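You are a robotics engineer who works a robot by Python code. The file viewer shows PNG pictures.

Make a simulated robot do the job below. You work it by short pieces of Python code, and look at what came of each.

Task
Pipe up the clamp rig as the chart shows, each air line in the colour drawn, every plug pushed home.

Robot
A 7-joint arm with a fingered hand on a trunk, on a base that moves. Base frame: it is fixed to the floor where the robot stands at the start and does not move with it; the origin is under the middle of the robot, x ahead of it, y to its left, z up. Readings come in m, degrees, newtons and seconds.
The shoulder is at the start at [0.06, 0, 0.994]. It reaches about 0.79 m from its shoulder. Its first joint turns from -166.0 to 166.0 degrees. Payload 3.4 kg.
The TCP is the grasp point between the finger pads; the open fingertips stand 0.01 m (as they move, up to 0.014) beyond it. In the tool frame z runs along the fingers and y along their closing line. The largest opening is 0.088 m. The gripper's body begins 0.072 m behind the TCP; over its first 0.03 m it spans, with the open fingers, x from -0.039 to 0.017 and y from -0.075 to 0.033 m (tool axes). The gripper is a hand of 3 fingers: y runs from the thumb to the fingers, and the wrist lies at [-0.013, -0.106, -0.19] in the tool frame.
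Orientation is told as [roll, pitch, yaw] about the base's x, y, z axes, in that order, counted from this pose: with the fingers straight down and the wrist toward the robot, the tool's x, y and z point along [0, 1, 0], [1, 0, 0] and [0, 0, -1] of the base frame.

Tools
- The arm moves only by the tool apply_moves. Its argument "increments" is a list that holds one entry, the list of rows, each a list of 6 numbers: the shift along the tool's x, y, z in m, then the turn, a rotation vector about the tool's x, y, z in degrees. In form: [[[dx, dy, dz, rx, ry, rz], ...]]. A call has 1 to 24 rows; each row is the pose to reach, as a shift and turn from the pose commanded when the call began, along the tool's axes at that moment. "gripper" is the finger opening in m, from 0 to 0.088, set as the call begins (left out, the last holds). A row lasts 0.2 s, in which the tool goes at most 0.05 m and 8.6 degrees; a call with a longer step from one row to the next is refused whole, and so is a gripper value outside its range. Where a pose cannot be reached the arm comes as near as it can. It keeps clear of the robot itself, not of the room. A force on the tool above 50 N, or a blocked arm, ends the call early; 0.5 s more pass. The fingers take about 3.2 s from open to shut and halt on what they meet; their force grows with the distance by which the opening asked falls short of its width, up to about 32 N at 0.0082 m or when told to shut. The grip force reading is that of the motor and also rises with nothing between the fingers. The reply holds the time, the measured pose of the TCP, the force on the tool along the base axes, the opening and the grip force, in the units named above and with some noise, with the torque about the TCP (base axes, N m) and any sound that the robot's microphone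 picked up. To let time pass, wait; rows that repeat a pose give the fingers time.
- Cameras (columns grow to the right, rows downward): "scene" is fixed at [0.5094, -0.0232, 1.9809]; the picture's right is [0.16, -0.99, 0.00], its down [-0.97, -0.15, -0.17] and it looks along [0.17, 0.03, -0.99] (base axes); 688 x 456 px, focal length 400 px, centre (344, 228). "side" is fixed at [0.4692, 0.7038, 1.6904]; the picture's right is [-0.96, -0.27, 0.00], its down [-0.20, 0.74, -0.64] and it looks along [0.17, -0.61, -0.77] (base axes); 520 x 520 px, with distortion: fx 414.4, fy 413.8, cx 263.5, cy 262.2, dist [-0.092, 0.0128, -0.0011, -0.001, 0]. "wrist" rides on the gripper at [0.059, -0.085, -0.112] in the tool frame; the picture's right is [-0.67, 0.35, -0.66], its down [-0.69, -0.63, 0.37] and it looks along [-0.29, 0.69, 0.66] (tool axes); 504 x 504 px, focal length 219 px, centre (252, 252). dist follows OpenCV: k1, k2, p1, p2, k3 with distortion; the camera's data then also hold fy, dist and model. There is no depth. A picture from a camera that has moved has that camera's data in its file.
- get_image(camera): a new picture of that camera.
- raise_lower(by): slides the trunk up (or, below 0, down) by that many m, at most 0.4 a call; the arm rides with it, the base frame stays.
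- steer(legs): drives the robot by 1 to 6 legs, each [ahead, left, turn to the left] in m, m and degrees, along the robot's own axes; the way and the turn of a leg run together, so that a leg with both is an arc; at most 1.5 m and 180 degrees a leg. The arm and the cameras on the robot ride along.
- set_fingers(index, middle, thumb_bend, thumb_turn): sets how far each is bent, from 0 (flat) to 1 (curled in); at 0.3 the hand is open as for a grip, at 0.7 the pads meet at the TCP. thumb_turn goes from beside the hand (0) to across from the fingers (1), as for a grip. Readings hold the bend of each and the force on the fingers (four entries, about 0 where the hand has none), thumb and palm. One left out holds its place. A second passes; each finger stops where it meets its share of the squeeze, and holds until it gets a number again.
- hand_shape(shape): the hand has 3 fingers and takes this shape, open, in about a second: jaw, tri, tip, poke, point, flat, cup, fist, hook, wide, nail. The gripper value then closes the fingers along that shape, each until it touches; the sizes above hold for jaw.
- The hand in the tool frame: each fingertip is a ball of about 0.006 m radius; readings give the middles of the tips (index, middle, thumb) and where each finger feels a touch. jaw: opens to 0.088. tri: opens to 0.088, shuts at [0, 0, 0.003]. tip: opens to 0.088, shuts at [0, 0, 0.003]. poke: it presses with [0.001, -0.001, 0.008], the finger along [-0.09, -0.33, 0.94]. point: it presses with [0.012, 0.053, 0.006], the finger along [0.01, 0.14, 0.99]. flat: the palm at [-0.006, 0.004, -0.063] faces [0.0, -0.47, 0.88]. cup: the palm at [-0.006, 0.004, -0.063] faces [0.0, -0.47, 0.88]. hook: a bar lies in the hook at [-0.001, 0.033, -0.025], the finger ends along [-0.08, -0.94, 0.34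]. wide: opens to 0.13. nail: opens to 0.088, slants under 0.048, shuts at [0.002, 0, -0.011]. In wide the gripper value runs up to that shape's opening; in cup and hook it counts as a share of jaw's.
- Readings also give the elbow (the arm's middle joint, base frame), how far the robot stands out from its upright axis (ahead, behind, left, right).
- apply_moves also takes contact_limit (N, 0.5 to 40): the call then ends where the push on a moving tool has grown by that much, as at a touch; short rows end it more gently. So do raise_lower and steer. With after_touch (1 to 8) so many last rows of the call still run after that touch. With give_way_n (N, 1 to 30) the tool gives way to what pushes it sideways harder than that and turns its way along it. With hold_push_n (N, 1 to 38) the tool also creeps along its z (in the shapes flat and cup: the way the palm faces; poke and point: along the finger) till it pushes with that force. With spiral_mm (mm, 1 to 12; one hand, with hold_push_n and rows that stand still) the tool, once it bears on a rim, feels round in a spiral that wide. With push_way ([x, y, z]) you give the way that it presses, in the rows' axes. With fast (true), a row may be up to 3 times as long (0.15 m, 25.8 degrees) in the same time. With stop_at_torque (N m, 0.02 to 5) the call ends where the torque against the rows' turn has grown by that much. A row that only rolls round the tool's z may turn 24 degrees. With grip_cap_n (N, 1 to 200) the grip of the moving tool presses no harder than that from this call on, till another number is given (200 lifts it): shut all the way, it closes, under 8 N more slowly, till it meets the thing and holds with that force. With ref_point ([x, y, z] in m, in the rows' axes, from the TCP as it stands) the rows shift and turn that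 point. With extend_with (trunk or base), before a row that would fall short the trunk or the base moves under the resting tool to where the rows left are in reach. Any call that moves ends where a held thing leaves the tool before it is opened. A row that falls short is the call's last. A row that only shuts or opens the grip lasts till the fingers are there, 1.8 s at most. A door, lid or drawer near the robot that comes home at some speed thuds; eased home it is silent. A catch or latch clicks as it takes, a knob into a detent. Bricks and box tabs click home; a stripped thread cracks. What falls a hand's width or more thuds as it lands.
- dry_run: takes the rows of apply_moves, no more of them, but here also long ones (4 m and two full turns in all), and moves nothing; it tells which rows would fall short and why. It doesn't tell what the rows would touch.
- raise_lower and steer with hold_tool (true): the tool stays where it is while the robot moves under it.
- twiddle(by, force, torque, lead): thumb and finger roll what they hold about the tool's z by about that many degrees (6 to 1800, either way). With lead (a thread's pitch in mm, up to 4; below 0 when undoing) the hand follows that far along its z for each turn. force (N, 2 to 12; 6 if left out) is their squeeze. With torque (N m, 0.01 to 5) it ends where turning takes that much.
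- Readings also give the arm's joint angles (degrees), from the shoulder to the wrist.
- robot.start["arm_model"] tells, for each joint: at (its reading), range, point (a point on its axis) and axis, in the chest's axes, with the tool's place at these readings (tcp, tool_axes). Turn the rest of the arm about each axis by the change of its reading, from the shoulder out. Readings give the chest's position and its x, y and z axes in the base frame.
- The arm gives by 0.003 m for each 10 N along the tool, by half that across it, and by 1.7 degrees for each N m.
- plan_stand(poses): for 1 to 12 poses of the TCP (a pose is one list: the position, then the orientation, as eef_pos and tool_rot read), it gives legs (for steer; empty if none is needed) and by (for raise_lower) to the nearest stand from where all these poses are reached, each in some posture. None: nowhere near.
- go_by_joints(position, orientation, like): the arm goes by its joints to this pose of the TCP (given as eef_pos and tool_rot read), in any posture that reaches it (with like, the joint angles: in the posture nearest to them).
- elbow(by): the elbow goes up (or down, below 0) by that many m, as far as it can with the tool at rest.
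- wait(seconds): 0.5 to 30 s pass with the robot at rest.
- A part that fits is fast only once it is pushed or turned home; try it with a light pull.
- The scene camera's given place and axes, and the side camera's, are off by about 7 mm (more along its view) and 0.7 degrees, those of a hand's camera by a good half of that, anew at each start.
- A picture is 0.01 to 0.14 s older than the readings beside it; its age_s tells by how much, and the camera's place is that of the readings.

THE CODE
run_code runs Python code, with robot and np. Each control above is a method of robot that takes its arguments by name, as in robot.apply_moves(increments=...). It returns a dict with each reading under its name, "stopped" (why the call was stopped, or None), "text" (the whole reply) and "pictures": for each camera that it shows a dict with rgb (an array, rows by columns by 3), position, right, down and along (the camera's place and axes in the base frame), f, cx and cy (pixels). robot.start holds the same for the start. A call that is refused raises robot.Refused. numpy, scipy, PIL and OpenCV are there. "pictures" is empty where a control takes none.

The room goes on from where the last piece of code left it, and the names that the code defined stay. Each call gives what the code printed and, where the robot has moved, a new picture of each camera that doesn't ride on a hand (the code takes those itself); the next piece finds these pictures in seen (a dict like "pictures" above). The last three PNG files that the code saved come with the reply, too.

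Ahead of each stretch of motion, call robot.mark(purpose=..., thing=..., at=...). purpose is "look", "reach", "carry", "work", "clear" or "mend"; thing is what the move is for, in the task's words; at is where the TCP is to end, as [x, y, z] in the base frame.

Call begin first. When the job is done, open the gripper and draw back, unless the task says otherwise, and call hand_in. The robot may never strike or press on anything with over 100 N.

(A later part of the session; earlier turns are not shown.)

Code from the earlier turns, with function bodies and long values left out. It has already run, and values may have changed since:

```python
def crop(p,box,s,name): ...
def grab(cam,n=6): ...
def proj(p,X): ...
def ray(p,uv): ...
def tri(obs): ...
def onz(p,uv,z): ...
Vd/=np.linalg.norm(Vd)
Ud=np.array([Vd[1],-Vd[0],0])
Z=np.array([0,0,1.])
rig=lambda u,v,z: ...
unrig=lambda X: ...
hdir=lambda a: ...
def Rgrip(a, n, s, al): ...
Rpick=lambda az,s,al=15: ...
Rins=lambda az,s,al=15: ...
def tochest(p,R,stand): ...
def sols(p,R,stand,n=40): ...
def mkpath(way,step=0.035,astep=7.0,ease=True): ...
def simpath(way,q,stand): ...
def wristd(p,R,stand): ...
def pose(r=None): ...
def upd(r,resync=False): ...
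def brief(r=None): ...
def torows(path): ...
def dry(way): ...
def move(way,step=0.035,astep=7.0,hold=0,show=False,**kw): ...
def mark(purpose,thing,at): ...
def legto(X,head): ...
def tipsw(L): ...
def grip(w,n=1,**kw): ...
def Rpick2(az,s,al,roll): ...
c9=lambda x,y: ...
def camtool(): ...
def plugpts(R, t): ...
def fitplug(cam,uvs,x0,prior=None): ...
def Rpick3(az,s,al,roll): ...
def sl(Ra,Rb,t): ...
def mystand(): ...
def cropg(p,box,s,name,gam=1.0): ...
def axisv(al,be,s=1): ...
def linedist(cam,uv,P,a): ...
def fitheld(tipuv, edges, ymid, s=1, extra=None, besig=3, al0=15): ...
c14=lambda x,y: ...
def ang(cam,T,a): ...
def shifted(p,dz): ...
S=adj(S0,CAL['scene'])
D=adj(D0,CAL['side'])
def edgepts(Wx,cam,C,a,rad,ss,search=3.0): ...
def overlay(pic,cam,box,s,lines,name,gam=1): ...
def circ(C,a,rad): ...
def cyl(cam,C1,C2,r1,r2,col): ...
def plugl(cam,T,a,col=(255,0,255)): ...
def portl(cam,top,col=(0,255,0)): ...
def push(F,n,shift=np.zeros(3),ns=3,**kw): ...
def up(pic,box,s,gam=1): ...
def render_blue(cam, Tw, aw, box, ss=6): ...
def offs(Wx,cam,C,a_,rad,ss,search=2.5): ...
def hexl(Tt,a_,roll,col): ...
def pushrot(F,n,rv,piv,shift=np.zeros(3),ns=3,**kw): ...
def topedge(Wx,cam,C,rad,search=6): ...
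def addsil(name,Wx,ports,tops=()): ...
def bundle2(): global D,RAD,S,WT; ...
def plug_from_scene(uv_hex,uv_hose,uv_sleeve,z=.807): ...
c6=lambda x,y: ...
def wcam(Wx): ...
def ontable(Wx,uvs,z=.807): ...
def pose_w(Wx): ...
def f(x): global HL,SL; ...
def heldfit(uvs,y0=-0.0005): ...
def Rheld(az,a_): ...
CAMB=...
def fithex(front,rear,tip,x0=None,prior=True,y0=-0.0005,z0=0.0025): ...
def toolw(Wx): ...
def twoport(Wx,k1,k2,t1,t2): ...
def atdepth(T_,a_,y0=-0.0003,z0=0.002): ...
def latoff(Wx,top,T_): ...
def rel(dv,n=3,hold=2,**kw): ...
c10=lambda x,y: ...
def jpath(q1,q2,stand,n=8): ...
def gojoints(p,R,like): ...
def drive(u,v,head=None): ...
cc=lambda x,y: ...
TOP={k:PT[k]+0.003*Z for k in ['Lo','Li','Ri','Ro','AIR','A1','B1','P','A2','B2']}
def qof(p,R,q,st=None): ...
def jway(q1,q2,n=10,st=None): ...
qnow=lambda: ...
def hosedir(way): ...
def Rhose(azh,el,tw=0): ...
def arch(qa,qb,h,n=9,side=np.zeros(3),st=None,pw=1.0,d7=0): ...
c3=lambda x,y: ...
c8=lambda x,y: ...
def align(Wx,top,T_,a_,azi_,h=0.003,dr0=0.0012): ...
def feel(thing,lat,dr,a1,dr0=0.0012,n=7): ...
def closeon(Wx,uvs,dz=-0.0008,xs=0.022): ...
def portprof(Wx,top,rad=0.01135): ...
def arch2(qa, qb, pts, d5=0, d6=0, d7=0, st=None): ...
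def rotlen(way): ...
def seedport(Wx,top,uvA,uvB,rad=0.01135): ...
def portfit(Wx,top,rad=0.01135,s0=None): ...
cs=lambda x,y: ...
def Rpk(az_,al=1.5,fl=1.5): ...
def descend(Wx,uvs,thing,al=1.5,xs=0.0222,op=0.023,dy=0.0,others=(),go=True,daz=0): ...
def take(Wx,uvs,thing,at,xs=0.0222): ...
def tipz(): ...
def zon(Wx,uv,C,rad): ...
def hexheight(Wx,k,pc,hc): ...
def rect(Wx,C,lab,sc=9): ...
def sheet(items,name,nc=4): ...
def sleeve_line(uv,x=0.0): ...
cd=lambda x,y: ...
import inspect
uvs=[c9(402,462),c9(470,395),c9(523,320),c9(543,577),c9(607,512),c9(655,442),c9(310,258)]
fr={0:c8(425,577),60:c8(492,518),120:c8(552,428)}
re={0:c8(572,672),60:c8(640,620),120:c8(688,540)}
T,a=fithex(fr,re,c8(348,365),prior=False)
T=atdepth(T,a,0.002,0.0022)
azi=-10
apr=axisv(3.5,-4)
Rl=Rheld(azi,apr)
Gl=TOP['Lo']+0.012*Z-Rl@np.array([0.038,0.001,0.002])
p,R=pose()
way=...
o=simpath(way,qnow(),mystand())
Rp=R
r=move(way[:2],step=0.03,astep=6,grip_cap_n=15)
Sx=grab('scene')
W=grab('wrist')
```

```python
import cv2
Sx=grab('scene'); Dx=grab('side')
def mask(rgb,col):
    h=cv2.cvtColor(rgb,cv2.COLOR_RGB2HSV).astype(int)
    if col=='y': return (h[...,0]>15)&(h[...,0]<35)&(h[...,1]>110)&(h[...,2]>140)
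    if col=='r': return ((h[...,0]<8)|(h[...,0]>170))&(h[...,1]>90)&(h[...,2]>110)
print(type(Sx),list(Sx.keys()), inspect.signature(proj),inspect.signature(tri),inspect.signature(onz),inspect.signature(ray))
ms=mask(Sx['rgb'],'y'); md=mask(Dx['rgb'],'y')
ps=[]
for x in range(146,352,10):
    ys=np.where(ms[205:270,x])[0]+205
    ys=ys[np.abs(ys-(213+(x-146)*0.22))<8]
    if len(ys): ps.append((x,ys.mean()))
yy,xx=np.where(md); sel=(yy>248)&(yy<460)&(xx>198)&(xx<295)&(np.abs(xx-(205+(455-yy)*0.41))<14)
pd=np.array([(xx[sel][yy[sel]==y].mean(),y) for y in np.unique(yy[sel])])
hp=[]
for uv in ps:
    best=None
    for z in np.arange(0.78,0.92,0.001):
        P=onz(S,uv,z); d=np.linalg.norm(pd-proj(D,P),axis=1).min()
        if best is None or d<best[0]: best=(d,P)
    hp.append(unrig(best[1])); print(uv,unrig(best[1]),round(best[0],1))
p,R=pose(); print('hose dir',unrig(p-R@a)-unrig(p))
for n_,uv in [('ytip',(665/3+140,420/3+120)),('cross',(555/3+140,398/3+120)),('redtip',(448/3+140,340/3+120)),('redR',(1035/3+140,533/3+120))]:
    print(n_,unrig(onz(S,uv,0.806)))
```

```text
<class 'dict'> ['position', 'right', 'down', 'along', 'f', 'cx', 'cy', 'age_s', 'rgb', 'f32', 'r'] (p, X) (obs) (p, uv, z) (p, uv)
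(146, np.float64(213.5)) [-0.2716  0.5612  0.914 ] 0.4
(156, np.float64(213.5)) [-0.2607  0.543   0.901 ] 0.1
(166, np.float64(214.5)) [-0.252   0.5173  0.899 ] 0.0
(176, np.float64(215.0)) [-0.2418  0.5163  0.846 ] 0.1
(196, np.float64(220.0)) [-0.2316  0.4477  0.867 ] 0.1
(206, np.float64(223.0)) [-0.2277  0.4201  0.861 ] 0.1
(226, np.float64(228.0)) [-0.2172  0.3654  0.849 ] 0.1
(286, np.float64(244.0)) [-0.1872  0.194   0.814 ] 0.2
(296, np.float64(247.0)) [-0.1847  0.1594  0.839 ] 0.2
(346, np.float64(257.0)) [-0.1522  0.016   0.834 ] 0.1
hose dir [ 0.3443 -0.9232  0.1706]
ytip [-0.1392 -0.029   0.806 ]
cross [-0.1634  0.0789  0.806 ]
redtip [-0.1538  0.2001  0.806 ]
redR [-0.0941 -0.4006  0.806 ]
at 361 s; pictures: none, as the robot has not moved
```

```python
from scipy.optimize import minimize
import time
def hose_step(X,Xp,clamp,ds,Lg=0.16,mu=0.6,mp=0.15,N0=None):
    # X: nodes (n,3) rig coords; first two clamped; last 2 segs = plug ; units: weight/len=1
    n=len(X); EI=Lg**3
    w=np.full(n,ds); w[-3:]=mp/3
    kb=np.full(n-2,EI/ds**3); kb[-1]*=30; kb[0]*=2; kb[-2]*=2
    ks=6000.; kc=600.
    rz=np.full(n,0.803); rz[-3:]=0.807
    Nn=kc*np.maximum(0,rz-Xp[:,2]) if N0 is None else N0
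    def f(x):
        Y=np.vstack([clamp,x.reshape(-1,3)]); g=np.zeros_like(Y)
        e=np.diff(Y,axis=0); l=np.linalg.norm(e,axis=1); t=e/l[:,None]
        E=0.5*ks*((l-ds)**2).sum(); ge=ks*(l-ds)[:,None]*t
        dt=np.diff(t,axis=0); E+=0.5*(kb*ds*ds*(dt**2).sum(1)).sum()
        gt=np.zeros_like(t); gt[1:]+=kb[:,None]*ds*ds*dt; gt[:-1]-=kb[:,None]*ds*ds*dt
        ge+=(gt-(gt*t).sum(1)[:,None]*t)/l[:,None]
        g[1:]+=ge; g[:-1]-=ge
        E+=(w*Y[:,2]).sum(); g[:,2]+=w
        pen=np.maximum(0,rz-Y[:,2]); E+=0.5*kc*(pen**2).sum(); g[:,2]-=kc*pen
        d=(Y-Xp)[:,:2]; s=np.sqrt((d**2).sum(1)+2e-4**2); E+=(mu*Nn*s).sum(); g[:,:2]+=(mu*Nn/s)[:,None]*d
        return E,g[2:].ravel()
    r_=minimize(f,X[2:].ravel(),jac=True,method='L-BFGS-B',options=dict(maxiter=1500,maxfun=3000,ftol=1e-14,gtol=1e-5,maxcor=30))
    return np.vstack([clamp,r_.x.reshape(-1,3)])
def rdir(d): return np.array([d@Ud,d@Vd,d[2]])
def hose_sim(X,pR0,way,a_,ds,**kw):
    out=[]; pa,Ra=pR0
    for pb,Rb in way:
        m=max(2,int(np.linalg.norm(pb-pa)/0.015))
        for s in np.linspace(0,1,m+1)[1:]:
            pp=pa+(pb-pa)*s; RR=sl(Ra,Rb,s); d=rdir(-RR@a_); c1=unrig(pp)+0.012*d
            X=hose_step(X,X,np.array([c1-ds*d,c1]),ds,**kw); out.append(X)
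        pa,Ra=pb,Rb
    return out
dsY=0.585/22
p,R=pose(); d=rdir(-R@a); c1=unrig(p)+0.012*d
tt=np.linspace(0,1,25)[:,None]; X0=np.vstack([c1-dsY*d,c1+(np.array([-0.139,-0.035,0.807])-c1)*tt])
t0=time.time()
X0=hose_step(X0,X0,X0[:2],dsY,N0=np.r_[np.zeros(23),0.1,0.1,0.1])
print(time.time()-t0); print(X0[::2].round(3),X0[-1])
```

```text
0.07755064964294434
[[-0.285  0.605  0.876]
 [-0.267  0.555  0.882]
 [-0.252  0.505  0.874]
 [-0.239  0.456  0.858]
 [-0.227  0.407  0.841]
 [-0.216  0.357  0.825]
 [-0.206  0.307  0.813]
 [-0.195  0.255  0.806]
 [-0.185  0.203  0.803]
 [-0.175  0.15   0.803]
 [-0.166  0.098  0.804]
 [-0.155  0.046  0.806]
 [-0.145 -0.006  0.807]] [-0.14   -0.0325  0.8074]
at 361 s; pictures: none, as the robot has not moved
```

```python
redl=np.array([unrig(onz(S,(x/3+140,y/3+120),0.804)) for x,y in [(448,340),(485,358),(555,398),(700,450),(850,495),(1035,533)]])
redl=np.vstack([np.linspace(redl[i],redl[i+1],10,endpoint=False) for i in range(5)])
def report(out,k=4):
    for X in out[::k]+[out[-1]]:
        Xf=np.vstack([np.linspace(X[i],X[i+1],4,endpoint=False) for i in range(len(X)-1)]+[X[-1:]])
        dd=np.linalg.norm(Xf[:,None,:2]-redl[None,:,:2],axis=2); i,j=np.unravel_index(dd.argmin(),dd.shape)
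        e=X[-1]-X[-3]
        print('hand',X[1].round(2),'tip',X[-1].round(3),'az %.0f el %.0f'%(np.degrees(np.arctan2(e[1],e[0])),np.degrees(np.arcsin(e[2]/np.linalg.norm(e)))),'| red d %.3f z %.3f v %.2f'%(dd.min(),Xf[i,2],redl[j,1]),'top %.2f'%X[:,2].max())
p,R=pose()
wA=[(rig(-0.29,0.68,1.02),sl(Rp,Rl,0.15)),(rig(-0.18,0.64,1.09),sl(Rp,Rl,0.3)),(rig(-0.02,0.53,1.08),sl(Rp,Rl,0.55)),(rig(0.09,0.40,1.04),sl(Rp,Rl,0.85)),(Gl+0.05*Z-0.01*Ud+0.012*Vd,Rl),(Gl,Rl)]
t0=time.time(); oA=hose_sim(X0,(p,R),wA,a,dsY); print(time.time()-t0); report(oA)
print(oA[-1][::2].round(3))
o=simpath(wA,qnow(),mystand()); print(o[0],o[1],o[2]); print(o[3][::3].round(0))
```

```text
4.6093738079071045
hand [-0.28  0.59  0.89] tip [-0.142 -0.022  0.808] az -79 el 1 | red d 0.002 z 0.804 v 0.09 top 0.89
hand [-0.28  0.62  0.95] tip [-0.152  0.026  0.808] az -80 el 2 | red d 0.002 z 0.806 v 0.09 top 0.95
hand [-0.28  0.65  1.  ] tip [-0.16   0.077  0.807] az -81 el 0 | red d 0.003 z 0.807 v 0.10 top 1.00
hand [-0.26  0.66  1.04] tip [-0.166  0.105  0.807] az -82 el 0 | red d 0.005 z 0.807 v 0.10 top 1.04
hand [-0.21  0.64  1.07] tip [-0.169  0.106  0.807] az -90 el -0 | red d 0.009 z 0.807 v 0.10 top 1.08
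hand [-0.16  0.62  1.09] tip [-0.17   0.107  0.807] az -102 el -3 | red d 0.001 z 0.810 v 0.17 top 1.10
hand [-0.11  0.59  1.09] tip [-0.17   0.107  0.807] az -116 el -0 | red d 0.003 z 0.807 v 0.13 top 1.10
hand [-0.05  0.55  1.09] tip [-0.17   0.108  0.807] az -128 el -1 | red d 0.003 z 0.807 v 0.12 top 1.11
hand [-0.01  0.51  1.09] tip [-0.17   0.108  0.807] az -140 el -2 | red d 0.003 z 0.807 v 0.12 top 1.11
hand [0.03 0.47 1.07] tip [-0.169  0.108  0.807] az -152 el -2 | red d 0.004 z 0.807 v 0.11 top 1.10
hand [0.07 0.42 1.06] tip [-0.169  0.108  0.807] az -163 el -3 | red d 0.003 z 0.807 v 0.11 top 1.10
hand [0.1  0.38 1.03] tip [-0.169  0.107  0.807] az -174 el -1 | red d 0.004 z 0.807 v 0.11 top 1.08
hand [0.13 0.33 1.  ] tip [-0.169  0.108  0.807] az 176 el -0 | red d 0.004 z 0.807 v 0.10 top 1.06
hand [0.14 0.31 0.94] tip [-0.17   0.11   0.807] az 167 el 1 | red d 0.004 z 0.807 v 0.11 top 1.01
hand [0.14 0.31 0.94] tip [-0.17   0.11   0.807] az 167 el 1 | red d 0.004 z 0.807 v 0.11 top 1.01
[[ 0.144  0.31   0.911]
 [ 0.145  0.306  0.963]
 [ 0.151  0.27   1.001]
 [ 0.157  0.218  1.008]
 [ 0.157  0.168  0.989]
 [ 0.148  0.128  0.956]
 [ 0.13   0.099  0.916]
 [ 0.1    0.08   0.876]
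 [ 0.059  0.072  0.843]
 [ 0.011  0.073  0.82 ]
 [-0.04   0.081  0.809]
 [-0.092  0.092  0.806]
 [-0.144  0.104  0.807]]
[  0.0057  69.0118  24.2718  61.7016 -29.0661 -35.09   -83.9334] 0.9098307316933791 0.02115177156011616
[[ -66.   60.   28.   23.  112.  -81. -130.]
 [ -62.   67.   29.    5.  106.  -75. -155.]
 [ -43.   54.   25.   37.  102.  -55. -156.]
 [ -32.   46.   17.   58.   88.  -34. -148.]
 [ -25.   45.   10.   69.   42.  -22. -114.]
 [  -3.   56.   24.   70.  -14.  -30.  -89.]]
at 361 s; pictures: none, as the robot has not moved
```

```python
def Rh(azh,el,tw=0): return Rhose(azh,el,tw)
for azh,el in [(-70,10),(-100,10),(-130,40),(-140,88)]:
    RR=Rhose(azh,el); print(azh,el,'-x',rdir(-RR[:,0]).round(2),'z',rdir(RR[:,2]).round(2))
print('Rl -x',rdir(-Rl[:,0]).round(2),'z',rdir(Rl[:,2]).round(2))
print('R -x',rdir(-R[:,0]).round(2),'z',rdir(R[:,2]).round(2))
wY=[(rig(-0.27,0.75,0.90),Rhose(-80,0)),(rig(-0.12,0.74,0.88),Rhose(-100,0)),(rig(-0.05,0.60,0.885),Rhose(-112,0)),(rig(0.0,0.51,0.93),Rhose(-120,10)),(rig(0.08,0.41,1.0),sl(Rhose(-120,10),Rl,0.6)),(Gl+0.045*Z-0.01*Ud+0.012*Vd,Rl),(Gl,Rl)]
for mu,mp in [(0.6,0.15),(1.0,0.3)]:
    print(mu,mp); oY=hose_sim(X0,(p,R),wY,a,dsY,mu=mu,mp=mp); report(oY,5)
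    print(oY[-1][::3].round(3))
```

```text
-70 10 -x [ 0.34 -0.93  0.17] z [ 0.06 -0.16 -0.98]
-100 10 -x [-0.17 -0.97  0.17] z [-0.03 -0.17 -0.98]
-130 40 -x [-0.49 -0.59  0.64] z [-0.41 -0.49 -0.77]
-140 88 -x [-0.03 -0.02  1.  ] z [-0.77 -0.64 -0.03]
Rl -x [ 0.05 -0.08  1.  ] z [ 0.98 -0.17 -0.06]
R -x [ 0.28 -0.95  0.11] z [ 0.09 -0.09 -0.99]
0.6 0.15
hand [-0.28  0.6   0.88] tip [-0.143 -0.018  0.807] az -79 el 1 | red d 0.001 z 0.805 v 0.09 top 0.88
hand [-0.27  0.68  0.89] tip [-0.158  0.06   0.807] az -81 el 1 | red d 0.001 z 0.807 v 0.09 top 0.89
hand [-0.25  0.74  0.9 ] tip [-0.168  0.122  0.807] az -82 el 1 | red d 0.010 z 0.807 v 0.12 top 0.90
hand [-0.18  0.73  0.89] tip [-0.167  0.112  0.807] az -81 el 1 | red d 0.007 z 0.807 v 0.11 top 0.89
hand [-0.11  0.71  0.88] tip [-0.169  0.101  0.807] az -80 el 1 | red d 0.008 z 0.807 v 0.10 top 0.88
hand [-0.08  0.64  0.88] tip [-0.181  0.045  0.807] az -81 el 1 | red d 0.021 z 0.807 v 0.05 top 0.88
hand [-0.05  0.58  0.89] tip [-0.196 -0.001  0.807] az -82 el 1 | red d 0.039 z 0.807 v 0.00 top 0.89
hand [-0.01  0.51  0.93] tip [-0.207 -0.025  0.807] az -82 el 1 | red d 0.052 z 0.807 v -0.03 top 0.93
hand [0.03 0.46 0.97] tip [-0.27  -0.039  0.808] az -121 el 2 | red d 0.002 z 0.806 v 0.14 top 0.98
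hand [0.08 0.4  1.01] tip [-0.262 -0.014  0.807] az -142 el -1 | red d 0.001 z 0.815 v 0.06 top 1.04
hand [0.12 0.35 0.99] tip [-0.261 -0.013  0.807] az -150 el -3 | red d 0.004 z 0.818 v 0.05 top 1.04
hand [0.14 0.31 0.94] tip [-0.262 -0.013  0.807] az -156 el 0 | red d 0.001 z 0.810 v 0.03 top 1.01
hand [0.14 0.31 0.94] tip [-0.262 -0.013  0.807] az -156 el 0 | red d 0.001 z 0.810 v 0.03 top 1.01
[[ 0.144  0.31   0.911]
 [ 0.134  0.293  0.985]
 [ 0.096  0.23   1.006]
 [ 0.055  0.171  0.973]
 [ 0.015  0.128  0.919]
 [-0.033  0.094  0.866]
 [-0.095  0.062  0.826]
 [-0.165  0.03   0.809]
 [-0.238 -0.002  0.807]]
1.0 0.3
hand [-0.28  0.6   0.88] tip [-0.143 -0.019  0.807] az -79 el 1 | red d 0.001 z 0.805 v 0.09 top 0.88
hand [-0.27  0.68  0.89] tip [-0.158  0.058  0.807] az -81 el 1 | red d 0.003 z 0.807 v 0.08 top 0.89
hand [-0.25  0.74  0.9 ] tip [-0.168  0.12   0.807] az -82 el 0 | red d 0.009 z 0.807 v 0.12 top 0.90
hand [-0.18  0.73  0.89] tip [-0.167  0.118  0.807] az -80 el 0 | red d 0.008 z 0.807 v 0.12 top 0.89
hand [-0.11  0.71  0.88] tip [-0.165  0.113  0.807] az -78 el 0 | red d 0.005 z 0.807 v 0.11 top 0.88
hand [-0.08  0.64  0.88] tip [-0.148  0.096  0.807] az -59 el 0 | red d 0.003 z 0.807 v 0.12 top 0.88
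hand [-0.05  0.58  0.89] tip [-0.142  0.096  0.807] az -51 el 0 | red d 0.003 z 0.807 v 0.12 top 0.89
hand [-0.01  0.51  0.93] tip [-0.142  0.096  0.807] az -50 el 0 | red d 0.003 z 0.807 v 0.12 top 0.93
hand [0.03 0.46 0.97] tip [-0.141  0.096  0.808] az -47 el 2 | red d 0.003 z 0.807 v 0.12 top 0.98
hand [0.08 0.4  1.01] tip [-0.16   0.084  0.807] az -72 el -0 | red d 0.003 z 0.807 v 0.10 top 1.06
hand [0.12 0.35 0.99] tip [-0.162  0.083  0.807] az -85 el -0 | red d 0.002 z 0.807 v 0.10 top 1.06
hand [0.14 0.31 0.94] tip [-0.163  0.083  0.807] az -90 el 0 | red d 0.002 z 0.807 v 0.10 top 1.01
hand [0.14 0.31 0.94] tip [-0.163  0.083  0.807] az -90 el 0 | red d 0.002 z 0.807 v 0.10 top 1.01
[[ 0.144  0.31   0.911]
 [ 0.126  0.319  0.985]
 [ 0.057  0.348  1.007]
 [-0.013  0.365  0.975]
 [-0.07   0.36   0.92 ]
 [-0.115  0.326  0.864]
 [-0.146  0.265  0.824]
 [-0.161  0.189  0.808]
 [-0.163  0.11   0.807]]
at 361 s; pictures: none, as the robot has not moved
```

```python
cands={
'B':[(rig(-0.55,0.68,1.02),Rhose(-58,-10)),(rig(-0.30,0.62,1.14),Rhose(-82,-10)),(rig(-0.08,0.52,1.14),sl(Rhose(-95,0),Rl,0.3)),(rig(0.07,0.40,1.06),sl(Rhose(-95,0),Rl,0.75)),(Gl+0.045*Z-0.01*Ud+0.012*Vd,Rl),(Gl,Rl)],
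'C':[(rig(-0.56,0.58,1.10),Rhose(-52,-20)),(rig(-0.32,0.55,1.17),Rhose(-80,-15)),(rig(-0.08,0.48,1.15),sl(Rhose(-95,0),Rl,0.3)),(rig(0.07,0.39,1.06),sl(Rhose(-95,0),Rl,0.75)),(Gl+0.045*Z-0.01*Ud+0.012*Vd,Rl),(Gl,Rl)]}
for k_,w_ in cands.items():
    o=simpath(w_,qnow(),mystand()); print(k_,o[0],o[1],o[2]); print(o[3][::3].round(0))
    for mu,mp in [(0.6,0.15),(1.0,0.3)]:
        print(mu,mp); oY=hose_sim(X0,(p,R),w_,a,dsY,mu=mu,mp=mp); report(oY,8)
        print(oY[-1][::3].round(3).tolist())
```

```text
B [ -4.2836  67.5384  16.2964  61.7006 -26.698  -36.7774 -78.4989] 11.785727613329435 0.006329303194932542
[[ -66.   33.   41.   71.  122.  -68.  -91.]
 [ -57.   32.   40.   59.  127.  -76. -101.]
 [ -53.   37.   36.   44.  126.  -81. -109.]
 [ -54.   51.   30.   22.  118.  -85. -133.]
 [ -50.   57.   25.   14.  112.  -78. -149.]
 [ -39.   48.   22.   37.  107.  -61. -151.]
 [ -32.   41.   16.   58.   96.  -42. -145.]
 [ -29.   41.    6.   70.   65.  -26. -123.]
 [ -16.   47.   12.   74.   14.  -27.  -93.]
 [  -5.   60.   17.   67.  -24.  -35.  -80.]]
0.6 0.15
hand [-0.29  0.58  0.89] tip [-0.141 -0.024  0.807] az -79 el 1 | red d 0.001 z 0.805 v 0.09 top 0.89
hand [-0.39  0.62  0.94] tip [-0.152  0.055  0.808] az -69 el 1 | red d 0.002 z 0.807 v 0.08 top 0.94
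hand [-0.49  0.65  0.99] tip [-0.187  0.146  0.808] az -60 el 1 | red d 0.030 z 0.808 v 0.14 top 0.99
hand [-0.49  0.66  1.05] tip [-0.213  0.192  0.808] az -56 el 1 | red d 0.059 z 0.808 v 0.19 top 1.05
hand [-0.38  0.63  1.1 ] tip [-0.211  0.189  0.808] az -55 el 2 | red d 0.057 z 0.808 v 0.19 top 1.10
hand [-0.27  0.6   1.14] tip [-0.228  0.165  0.809] az -72 el 3 | red d 0.073 z 0.809 v 0.16 top 1.14
hand [-0.16  0.55  1.14] tip [-0.287  0.163  0.807] az -133 el 0 | red d 0.071 z 0.809 v 0.20 top 1.14
hand [-0.05  0.49  1.13] tip [-0.291  0.165  0.807] az -155 el -2 | red d 0.027 z 0.823 v 0.20 top 1.14
hand [0.04 0.42 1.09] tip [-0.291  0.165  0.807] az -172 el -7 | red d 0.002 z 0.833 v 0.18 top 1.11
hand [0.11 0.35 1.02] tip [-0.29   0.165  0.807] az 174 el -2 | red d 0.004 z 0.820 v 0.15 top 1.07
hand [0.14 0.31 0.94] tip [-0.291  0.166  0.807] az 166 el 0 | red d 0.003 z 0.812 v 0.14 top 1.01
[[0.144, 0.31, 0.911], [0.135, 0.293, 0.985], [0.1, 0.227, 1.007], [0.059, 0.169, 0.973], [0.014, 0.134, 0.918], [-0.042, 0.12, 0.863], [-0.111, 0.125, 0.824], [-0.188, 0.14, 0.808], [-0.265, 0.159, 0.807]]
1.0 0.3
hand [-0.29  0.58  0.89] tip [-0.141 -0.026  0.807] az -79 el 1 | red d 0.002 z 0.805 v 0.08 top 0.89
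hand [-0.39  0.62  0.94] tip [-0.156  0.049  0.807] az -69 el 0 | red d 0.003 z 0.807 v 0.06 top 0.94
hand [-0.49  0.65  0.99] tip [-0.193  0.134  0.807] az -61 el 0 | red d 0.035 z 0.807 v 0.13 top 0.99
hand [-0.49  0.66  1.05] tip [-0.219  0.18   0.807] az -58 el 1 | red d 0.065 z 0.807 v 0.18 top 1.05
hand [-0.38  0.63  1.1 ] tip [-0.219  0.179  0.807] az -58 el 1 | red d 0.064 z 0.807 v 0.18 top 1.10
hand [-0.27  0.6   1.14] tip [-0.229  0.173  0.808] az -70 el 1 | red d 0.074 z 0.808 v 0.17 top 1.14
hand [-0.16  0.55  1.14] tip [-0.284  0.184  0.807] az -134 el 1 | red d 0.082 z 0.807 v 0.20 top 1.14
hand [-0.05  0.49  1.13] tip [-0.289  0.189  0.807] az -149 el -0 | red d 0.055 z 0.815 v 0.20 top 1.14
hand [0.04 0.42 1.09] tip [-0.289  0.19   0.806] az -175 el -2 | red d 0.002 z 0.824 v 0.20 top 1.11
hand [0.11 0.35 1.02] tip [-0.289  0.19   0.807] az 172 el -0 | red d 0.003 z 0.819 v 0.17 top 1.07
hand [0.14 0.31 0.94] tip [-0.289  0.191  0.807] az 167 el 0 | red d 0.003 z 0.811 v 0.16 top 1.01
[[0.144, 0.31, 0.911], [0.136, 0.293, 0.986], [0.101, 0.228, 1.008], [0.059, 0.17, 0.973], [0.014, 0.139, 0.916], [-0.042, 0.132, 0.861], [-0.111, 0.144, 0.822], [-0.186, 0.166, 0.807], [-0.263, 0.185, 0.807]]
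C [ -3.4555  67.7716  17.814   61.704  -27.1553 -36.471  -79.5174] 8.018596210702327 0.0001903861785129606
[[ -41.   -3.   48.   99.  156.  -50. -108.]
 [ -35.    5.   42.   84.  151.  -62. -110.]
 [ -35.   17.   37.   68.  139.  -71. -114.]
 [ -37.   31.   32.   52.  125.  -74. -131.]
 [ -39.   42.   26.   40.  114.  -72. -143.]
 [ -32.   39.   22.   54.  106.  -54. -147.]
 [ -28.   37.   15.   67.   89.  -36. -140.]
 [ -25.   41.    7.   74.   49.  -25. -112.]
 [ -10.   50.   16.   73.    1.  -29.  -89.]
 [  -3.   68.   18.   62.  -27.  -36.  -80.]]
0.6 0.15
hand [-0.29  0.58  0.89] tip [-0.141 -0.029  0.807] az -79 el 1 | red d 0.002 z 0.804 v 0.09 top 0.89
hand [-0.38  0.58  0.96] tip [-0.144  0.024  0.808] az -68 el 2 | red d 0.002 z 0.806 v 0.08 top 0.97
hand [-0.48  0.57  1.04] tip [-0.17   0.094  0.807] az -58 el 0 | red d 0.008 z 0.807 v 0.10 top 1.04
hand [-0.52  0.57  1.11] tip [-0.211  0.156  0.807] az -52 el 1 | red d 0.055 z 0.807 v 0.15 top 1.11
hand [-0.41  0.55  1.14] tip [-0.213  0.153  0.809] az -56 el 3 | red d 0.057 z 0.809 v 0.15 top 1.15
hand [-0.29  0.53  1.17] tip [-0.224  0.142  0.809] az -69 el 3 | red d 0.066 z 0.809 v 0.14 top 1.17
hand [-0.17  0.49  1.16] tip [-0.285  0.14   0.807] az -135 el 0 | red d 0.048 z 0.815 v 0.20 top 1.16
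hand [-0.05  0.46  1.14] tip [-0.288  0.143  0.807] az -157 el -3 | red d 0.003 z 0.829 v 0.20 top 1.15
hand [0.04 0.41 1.09] tip [-0.288  0.143  0.807] az -171 el -7 | red d 0.003 z 0.834 v 0.17 top 1.12
hand [0.11 0.35 1.02] tip [-0.287  0.142  0.807] az 178 el -2 | red d 0.004 z 0.821 v 0.14 top 1.07
hand [0.14 0.31 0.94] tip [-0.287  0.143  0.807] az 170 el 0 | red d 0.003 z 0.811 v 0.12 top 1.01
[[0.144, 0.31, 0.911], [0.136, 0.292, 0.985], [0.102, 0.226, 1.007], [0.062, 0.167, 0.973], [0.019, 0.13, 0.918], [-0.037, 0.114, 0.863], [-0.106, 0.113, 0.824], [-0.183, 0.124, 0.808], [-0.261, 0.138, 0.807]]
1.0 0.3
hand [-0.29  0.58  0.89] tip [-0.141 -0.03   0.807] az -79 el 1 | red d 0.001 z 0.804 v 0.09 top 0.89
hand [-0.38  0.58  0.96] tip [-0.147  0.016  0.807] az -68 el 0 | red d 0.003 z 0.807 v 0.05 top 0.97
hand [-0.48  0.57  1.04] tip [-0.176  0.082  0.807] az -59 el -0 | red d 0.013 z 0.807 v 0.08 top 1.04
hand [-0.52  0.57  1.11] tip [-0.215  0.14   0.807] az -54 el 0 | red d 0.058 z 0.807 v 0.14 top 1.11
hand [-0.41  0.55  1.14] tip [-0.218  0.138  0.808] az -59 el 2 | red d 0.061 z 0.808 v 0.14 top 1.15
hand [-0.29  0.53  1.17] tip [-0.244  0.129  0.808] az -88 el 2 | red d 0.085 z 0.808 v 0.12 top 1.17
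hand [-0.17  0.49  1.16] tip [-0.277  0.139  0.807] az -126 el 0 | red d 0.059 z 0.810 v 0.20 top 1.16
hand [-0.05  0.46  1.14] tip [-0.282  0.143  0.807] az -151 el -1 | red d 0.009 z 0.821 v 0.20 top 1.15
hand [0.04 0.41 1.09] tip [-0.282  0.143  0.806] az -170 el -4 | red d 0.002 z 0.825 v 0.17 top 1.12
hand [0.11 0.35 1.02] tip [-0.282  0.143  0.807] az 179 el -1 | red d 0.003 z 0.816 v 0.14 top 1.07
hand [0.14 0.31 0.94] tip [-0.282  0.144  0.807] az 175 el 0 | red d 0.003 z 0.809 v 0.13 top 1.01
[[0.144, 0.31, 0.911], [0.137, 0.292, 0.986], [0.106, 0.225, 1.008], [0.068, 0.165, 0.973], [0.025, 0.13, 0.917], [-0.03, 0.117, 0.861], [-0.099, 0.121, 0.822], [-0.177, 0.132, 0.807], [-0.256, 0.141, 0.807]]
at 361 s; pictures: none, as the robot has not moved
```

```python
wC=[(rig(-0.50,0.60,1.10),Rhose(-60,-15))]
o=simpath(wC,qnow(),mystand()); print(o[0],o[1],o[2]); print(o[3][::2].round(0))
print(dry(wC))
assert o[2]<0.002 and np.abs(o[3][:,4]).max()<160
r=move(wC,step=0.028,astep=6,grip_cap_n=15)
print(r['fingertips'],r['touch'])
Sx=grab('scene'); crop(Sx,(140,120,560,340),3,'s.png')
W=grab('wrist'); cropg(W,(170,215,300,345),6,'a.png',0.8)
```

```text
Traceback (most recent call last):
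  File "code183", line 2, in <module>
    o=simpath(wC,qnow(),mystand()); print(o[0],o[1],o[2]); print(o[3][::2].round(0))
  File "code7", line 17, in simpath
    for p,R in mkpath(way,0.06,8,False):
               ~~~~~~^^^^^^^^^^^^^^^^^^
  File "code7", line 7, in mkpath
    t=np.r_[0,np.cumsum(d)]; fp=PchipInterpolator(t,P); fr=Slerp(t,Rs); n=max(1,int(np.ceil(t[-1])))
                                ~~~~~~~~~~~~~~~~~^^^^^
ValueError: `x` must contain at least 2 elements.
at 361 s; pictures: none, as the robot has not moved
```

```python
o=simpath([pose()]+wC,qnow(),mystand()); print(o[0],o[1],o[2]); print(o[3][::2].round(0))
print(dry(wC))
assert o[2]<0.002 and np.abs(o[3][:,4]).max()<160
r=move(wC,step=0.028,astep=6,grip_cap_n=15)
print(r['fingertips'],r['touch'])
Sx=grab('scene'); crop(Sx,(140,120,560,340),3,'s.png')
W=grab('wrist'); cropg(W,(170,215,300,345),6,'a.png',0.8)
```

```text
[-47.0782   8.8191  46.9607  91.6674 140.6624 -57.0334 -98.4595] 23.33756695502035 5.2966770457815006e-05
[[-51.  38.  28.  87. 113. -55. -89.]
 [-49.  26.  35.  93. 121. -54. -91.]
 [-47.  16.  42.  95. 131. -55. -95.]
 [-47.   9.  47.  92. 141. -57. -98.]]
{'stopped': None, 'text': 'every row is in reach\nfingertips at the last pose, as now bent (base frame): [[0.426, 0.651, 1.099], [0.43, 0.636, 1.096], [0.407, 0.639, 1.099]]', 'every row is in reach': '', 'fingertips at the last pose, as now bent (base frame)': [[0.426, 0.651, 1.099], [0.43, 0.636, 1.096], [0.407, 0.639, 1.099]], 'pictures': {}}
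t 364.7 stop None rig [-0.4996  0.6007  1.0988] rot [14.8, 0.0, 15.3] F [0.4, -0.4, 0.2] w 0.0121 gf 15.6 ff [7.8, 3.0, 0.1, 0.1, 11.1, 0.1] q [-45.6, 9.2, 48.6, 91.5, 140.2, -57.2, -98.4]
   off cmd [ 0.0006  0.0006 -0.0012] [-0.1929 -0.0528 -0.0248]
[[0.0055, 0.0112, 0.0035], [-0.0091, 0.0124, 0.0021], [-0.0003, -0.0078, 0.0011]] [[0.0052, 0.0088, 0.0016], [-0.0079, 0.0084, 0.0014], [-0.0005, -0.0053, 0.0026]]
at 365 s; pictures: scene, side, s.png, a.png
```

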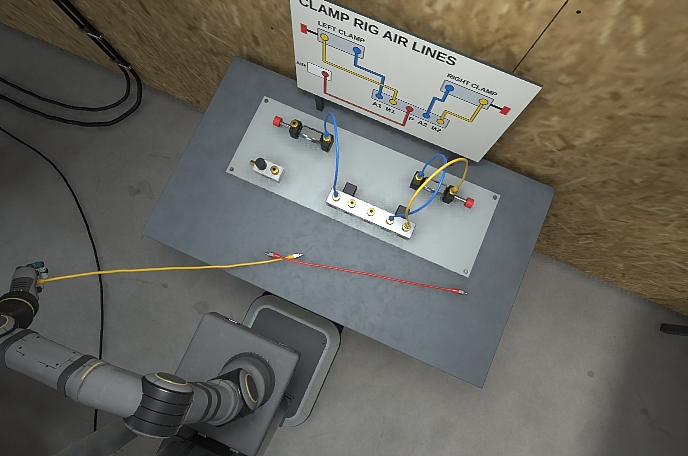

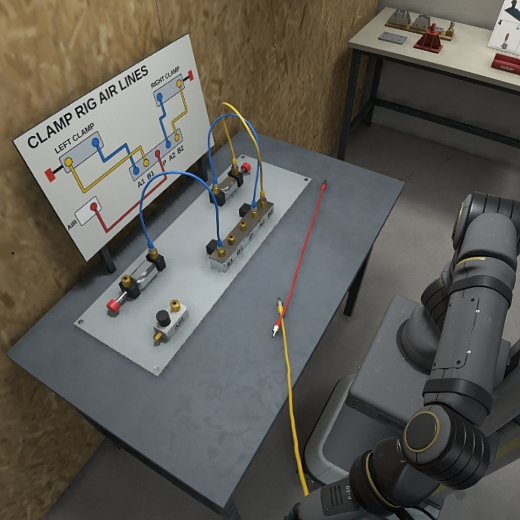

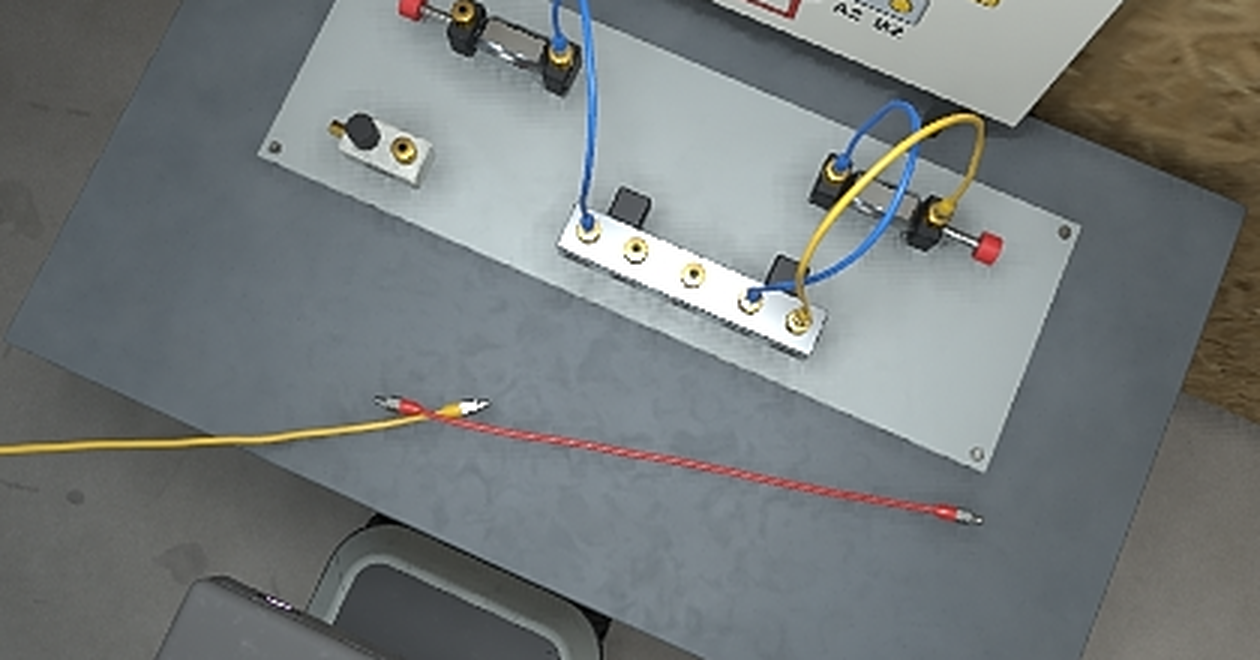

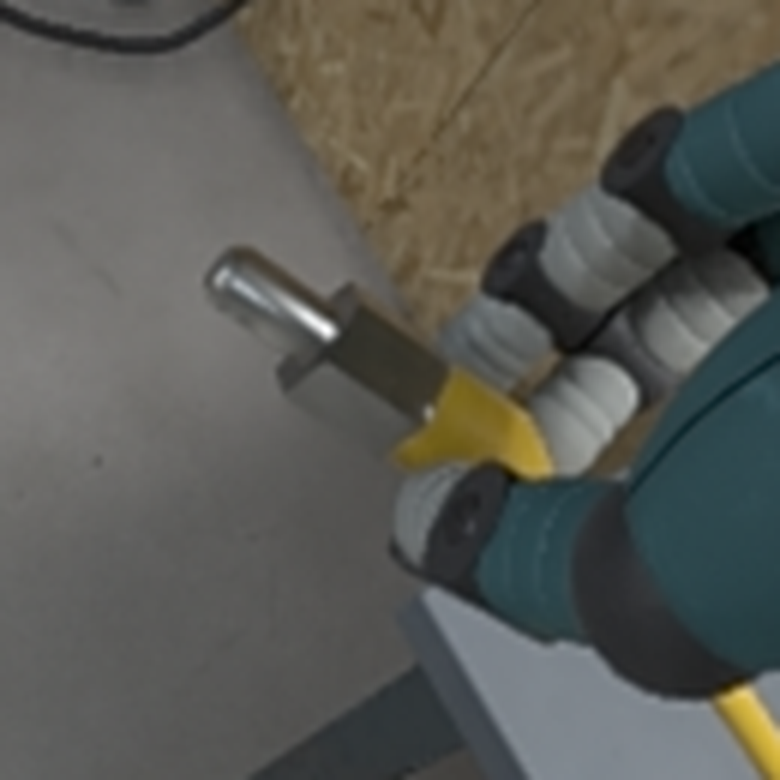

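```python
for n_,uv in [('ytip',(491,403)),('cross',(432,413)),('redtip',(374,400)),('redR',(984,521))]:
    print(n_,unrig(onz(S,(uv[0]/3+140,uv[1]/3+120),0.807)))
wD=[(rig(-0.29,0.57,1.17),Rhose(-82,-15)),(rig(-0.08,0.49,1.15),sl(Rhose(-95,0),Rl,0.3)),(rig(0.07,0.39,1.06),sl(Rhose(-95,0),Rl,0.75)),(Gl+0.045*Z-0.01*Ud+0.012*Vd,Rl),(Gl,Rl)]
o=simpath([pose()]+wD,qnow(),mystand()); print(o[0],o[1],o[2]); print(o[3][::2].round(0))
assert o[2]<0.002
r=move(wD[:2],step=0.028,astep=5,grip_cap_n=15)
print(r['fingertips'],r['touch'])
Sx=grab('scene'); crop(Sx,(140,120,560,340),3,'s.png')
Dx=grab('side'); crop(Dx,(120,160,380,420),4,'d.png')
```

```text
ytip [-0.1935  0.1344  0.807 ]
cross [-0.226   0.1834  0.807 ]
redtip [-0.2376  0.2411  0.807 ]
redR [-0.1036 -0.351   0.807 ]
[ -3.4457  67.8865  17.9269  61.5096 -27.2098 -36.3585 -79.5622] 22.316298282510758 0.0001645219447396099
[[ -43.   10.   47.   87.  141.  -60. -102.]
 [ -39.   14.   43.   76.  141.  -66. -106.]
 [ -38.   20.   40.   65.  138.  -71. -108.]
 [ -40.   28.   36.   54.  131.  -76. -118.]
 [ -41.   36.   33.   44.  124.  -78. -130.]
 [ -42.   42.   29.   36.  117.  -77. -140.]
 [ -41.   45.   25.   35.  112.  -72. -146.]
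 [ -35.   41.   23.   48.  108.  -59. -147.]
 [ -31.   39.   20.   59.  101.  -47. -146.]
 [ -29.   38.   14.   67.   88.  -35. -139.]
 [ -27.   39.    8.   72.   64.  -26. -122.]
 [ -20.   43.   10.   74.   30.  -26. -101.]
 [ -10.   50.   16.   73.   -0.  -30.  -89.]
 [  -4.   61.   18.   67.  -24.  -34.  -81.]]
t 369.8 stop None rig [-0.0794  0.4894  1.1499] rot [-23.2, -15.2, 2.9] F [0.1, -0.1, -0.3] w 0.0121 gf 14.9 ff [8.0, 2.8, 0.0, 0.1, 11.2, 0.0] q [-41.5, 46.3, 25.7, 32.2, 112.6, -73.8, -146.2]
   off cmd [ 0.0004 -0.0007 -0.0001] [ 0.1333  0.1546 -0.1721]
[[0.0055, 0.0112, 0.0035], [-0.0091, 0.0124, 0.0021], [-0.0003, -0.0078, 0.0011]] [[0.005, 0.0089, 0.0024], [-0.0081, 0.0076, 0.0023], [0.0001, -0.0051, 0.0015]]
at 370 s; pictures: scene, side, s.png, d.png
```

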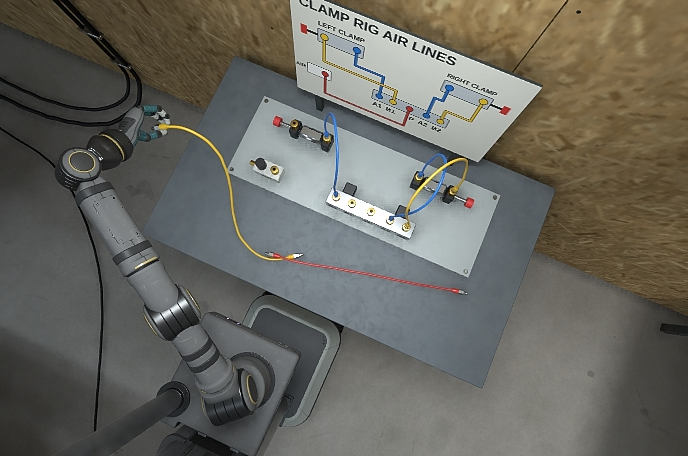

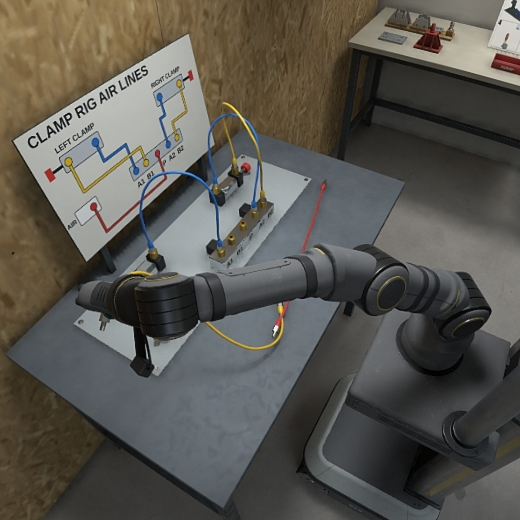

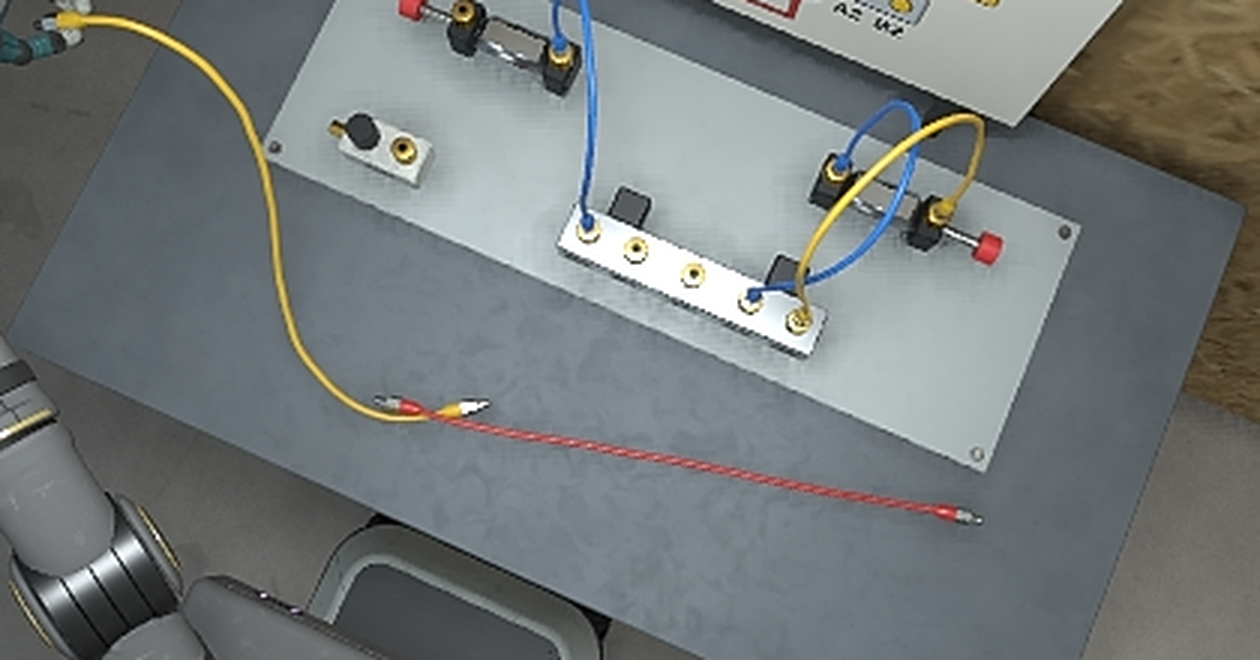

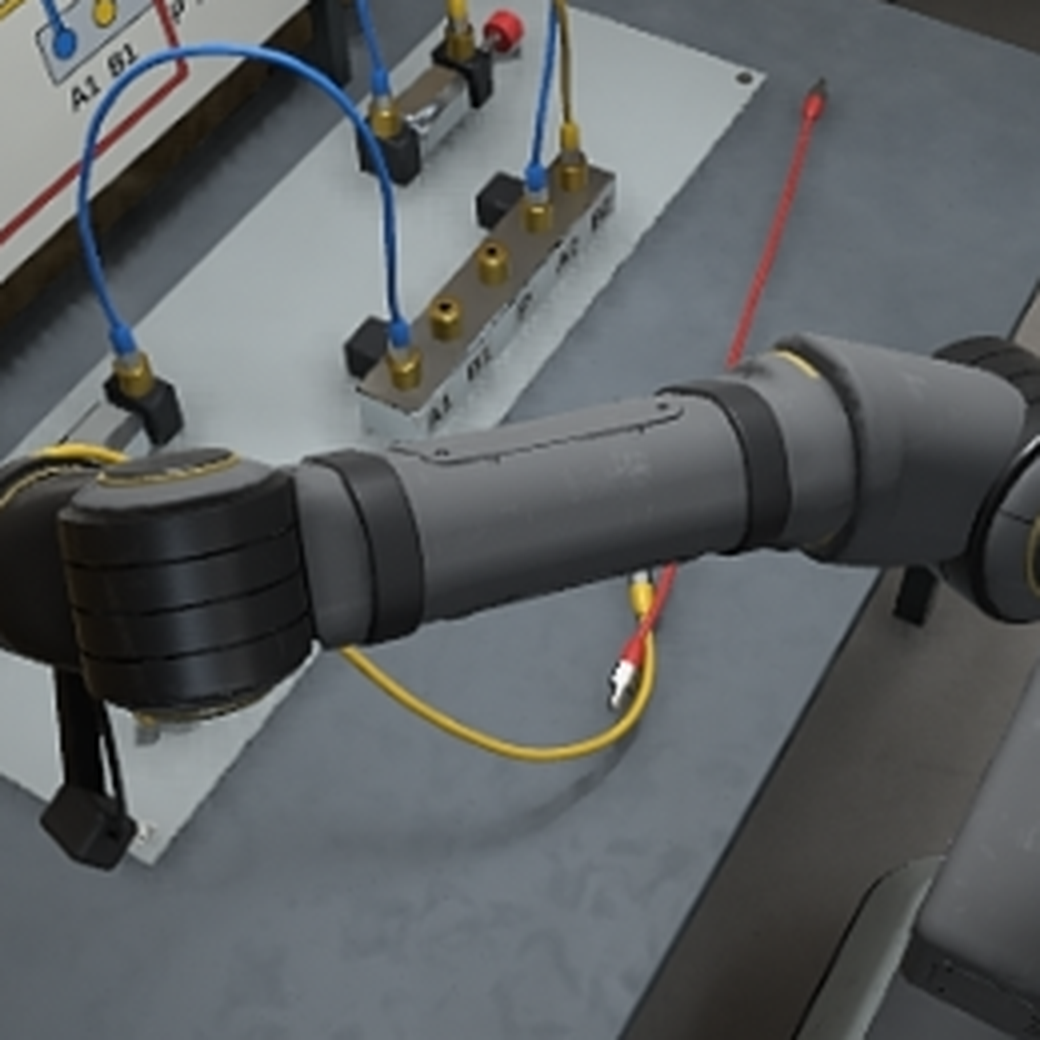

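```python
p,R=pose()
print('now -x',rdir(-R[:,0]).round(2),'z',rdir(R[:,2]).round(2))
for tw in (-55,55):
    RR=Rhose(-90,-10,tw); print(tw,rdir(RR[:,2]).round(2))
from scipy.spatial.transform import Rotation as Rot_
tw=55 if rdir(Rhose(-90,-10,55)[:,2])[0]>0 else -55
RLf=Rhose(-90,-5,tw)
wL=[(rig(-0.17,0.38,1.30),sl(R,RLf,0.6)),(rig(-0.22,0.35,1.45),RLf)]
wM=[(rig(-0.24,0.47,1.43),RLf),(rig(-0.08,0.44,1.27),sl(RLf,Rl,0.25)),(rig(0.07,0.37,1.08),sl(RLf,Rl,0.75)),(Gl+0.045*Z-0.01*Ud+0.012*Vd,Rl),(Gl,Rl)]
o=simpath([pose()]+wL+wM,qnow(),mystand()); print(o[0],o[1],o[2]); print(o[3][::2].round(0))
print(dry(wL)['text'])
```

```text
now -x [ 0.18 -0.91  0.38] z [ 0.35 -0.3  -0.89]
-55 [-0.82  0.1  -0.56]
55 [ 0.82  0.1  -0.56]
[ -4.5688  67.3781  15.79    61.8073 -26.4887 -36.894  -78.1999] 35.03238973146654 0.00014882033163696228
[[ -36.   32.   26.   54.  113.  -68. -136.]
 [ -30.   14.   26.   74.  114.  -60. -126.]
 [ -27.    1.   25.   84.  115.  -56. -120.]
 [ -26.   -7.   24.   85.  115.  -54. -117.]
 [ -27.  -10.   24.   76.  116.  -57. -121.]
 [ -26.  -10.   26.   71.  113.  -58. -119.]
 [ -30.    0.   37.   63.   99.  -69. -113.]
 [ -42.   16.   44.   50.   80.  -80. -113.]
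 [ -33.   11.   43.   63.   85.  -71. -110.]
 [ -25.    9.   39.   76.   83.  -59. -104.]
 [ -21.   12.   35.   83.   74.  -50.  -96.]
 [ -18.   15.   32.   87.   63.  -45.  -92.]
 [ -16.   19.   29.   89.   51.  -41.  -88.]
 [ -14.   24.   27.   90.   38.  -39.  -85.]
 [ -12.   29.   25.   89.   26.  -38.  -83.]
 [ -10.   34.   23.   87.   14.  -37.  -82.]
 [  -8.   41.   21.   83.    2.  -36.  -81.]
 [  -6.   49.   19.   77.   -9.  -35.  -81.]
 [  -5.   57.   17.   70.  -20.  -35.  -80.]
 [  -5.   67.   16.   62.  -26.  -37.  -78.]]
every row is in reach
fingertips at the last pose, as now bent (base frame): [[0.634, 0.331, 1.459], [0.629, 0.317, 1.458], [0.62, 0.33, 1.443]]
at 370 s; pictures: scene, side
```

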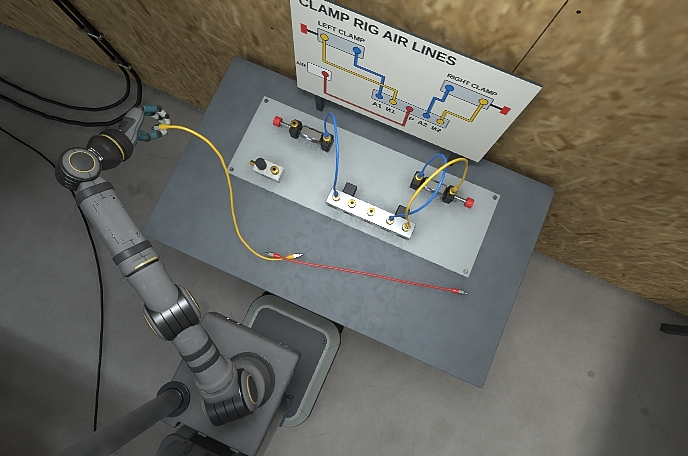

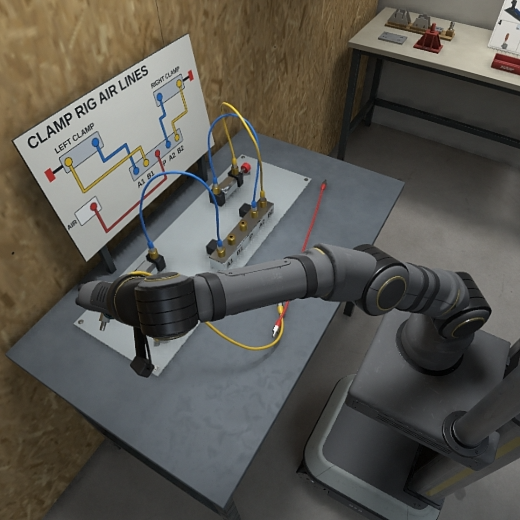

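```python
mark('mend','yellow air line, tail caught under the red line',wL[-1][0])
r=move(wL,step=0.026,astep=5,grip_cap_n=15)
print(r['fingertips'],r['touch'])
Sx=grab('scene'); crop(Sx,(140,120,560,340),3,'s.png')
Dx=grab('side'); crop(Dx,(120,160,380,420),4,'d.png')
W=grab('wrist'); cropg(W,(170,215,300,345),6,'a.png',0.8)
```

```text
t 374.0 stop None rig [-0.2212  0.3515  1.4495] rot [8.7, -54.9, -21.5] F [-0.3, -0.6, -0.9] w 0.012 gf 15.1 ff [7.8, 2.8, 0.0, 0.0, 11.2, 0.1] q [-26.6, -10.4, 25.4, 71.2, 111.9, -57.6, -117.4]
   off cmd [-0.0008  0.0017 -0.0005] [-0.0628 -0.2012  0.2928]
[[0.0055, 0.0112, 0.0035], [-0.0091, 0.0124, 0.0021], [-0.0004, -0.0094, 0.001]] [[0.0043, 0.0084, 0.0027], [-0.008, 0.008, 0.0023], [-0.0001, -0.0055, 0.0019]]
at 377 s; pictures: scene, side, s.png, d.png, a.png
```

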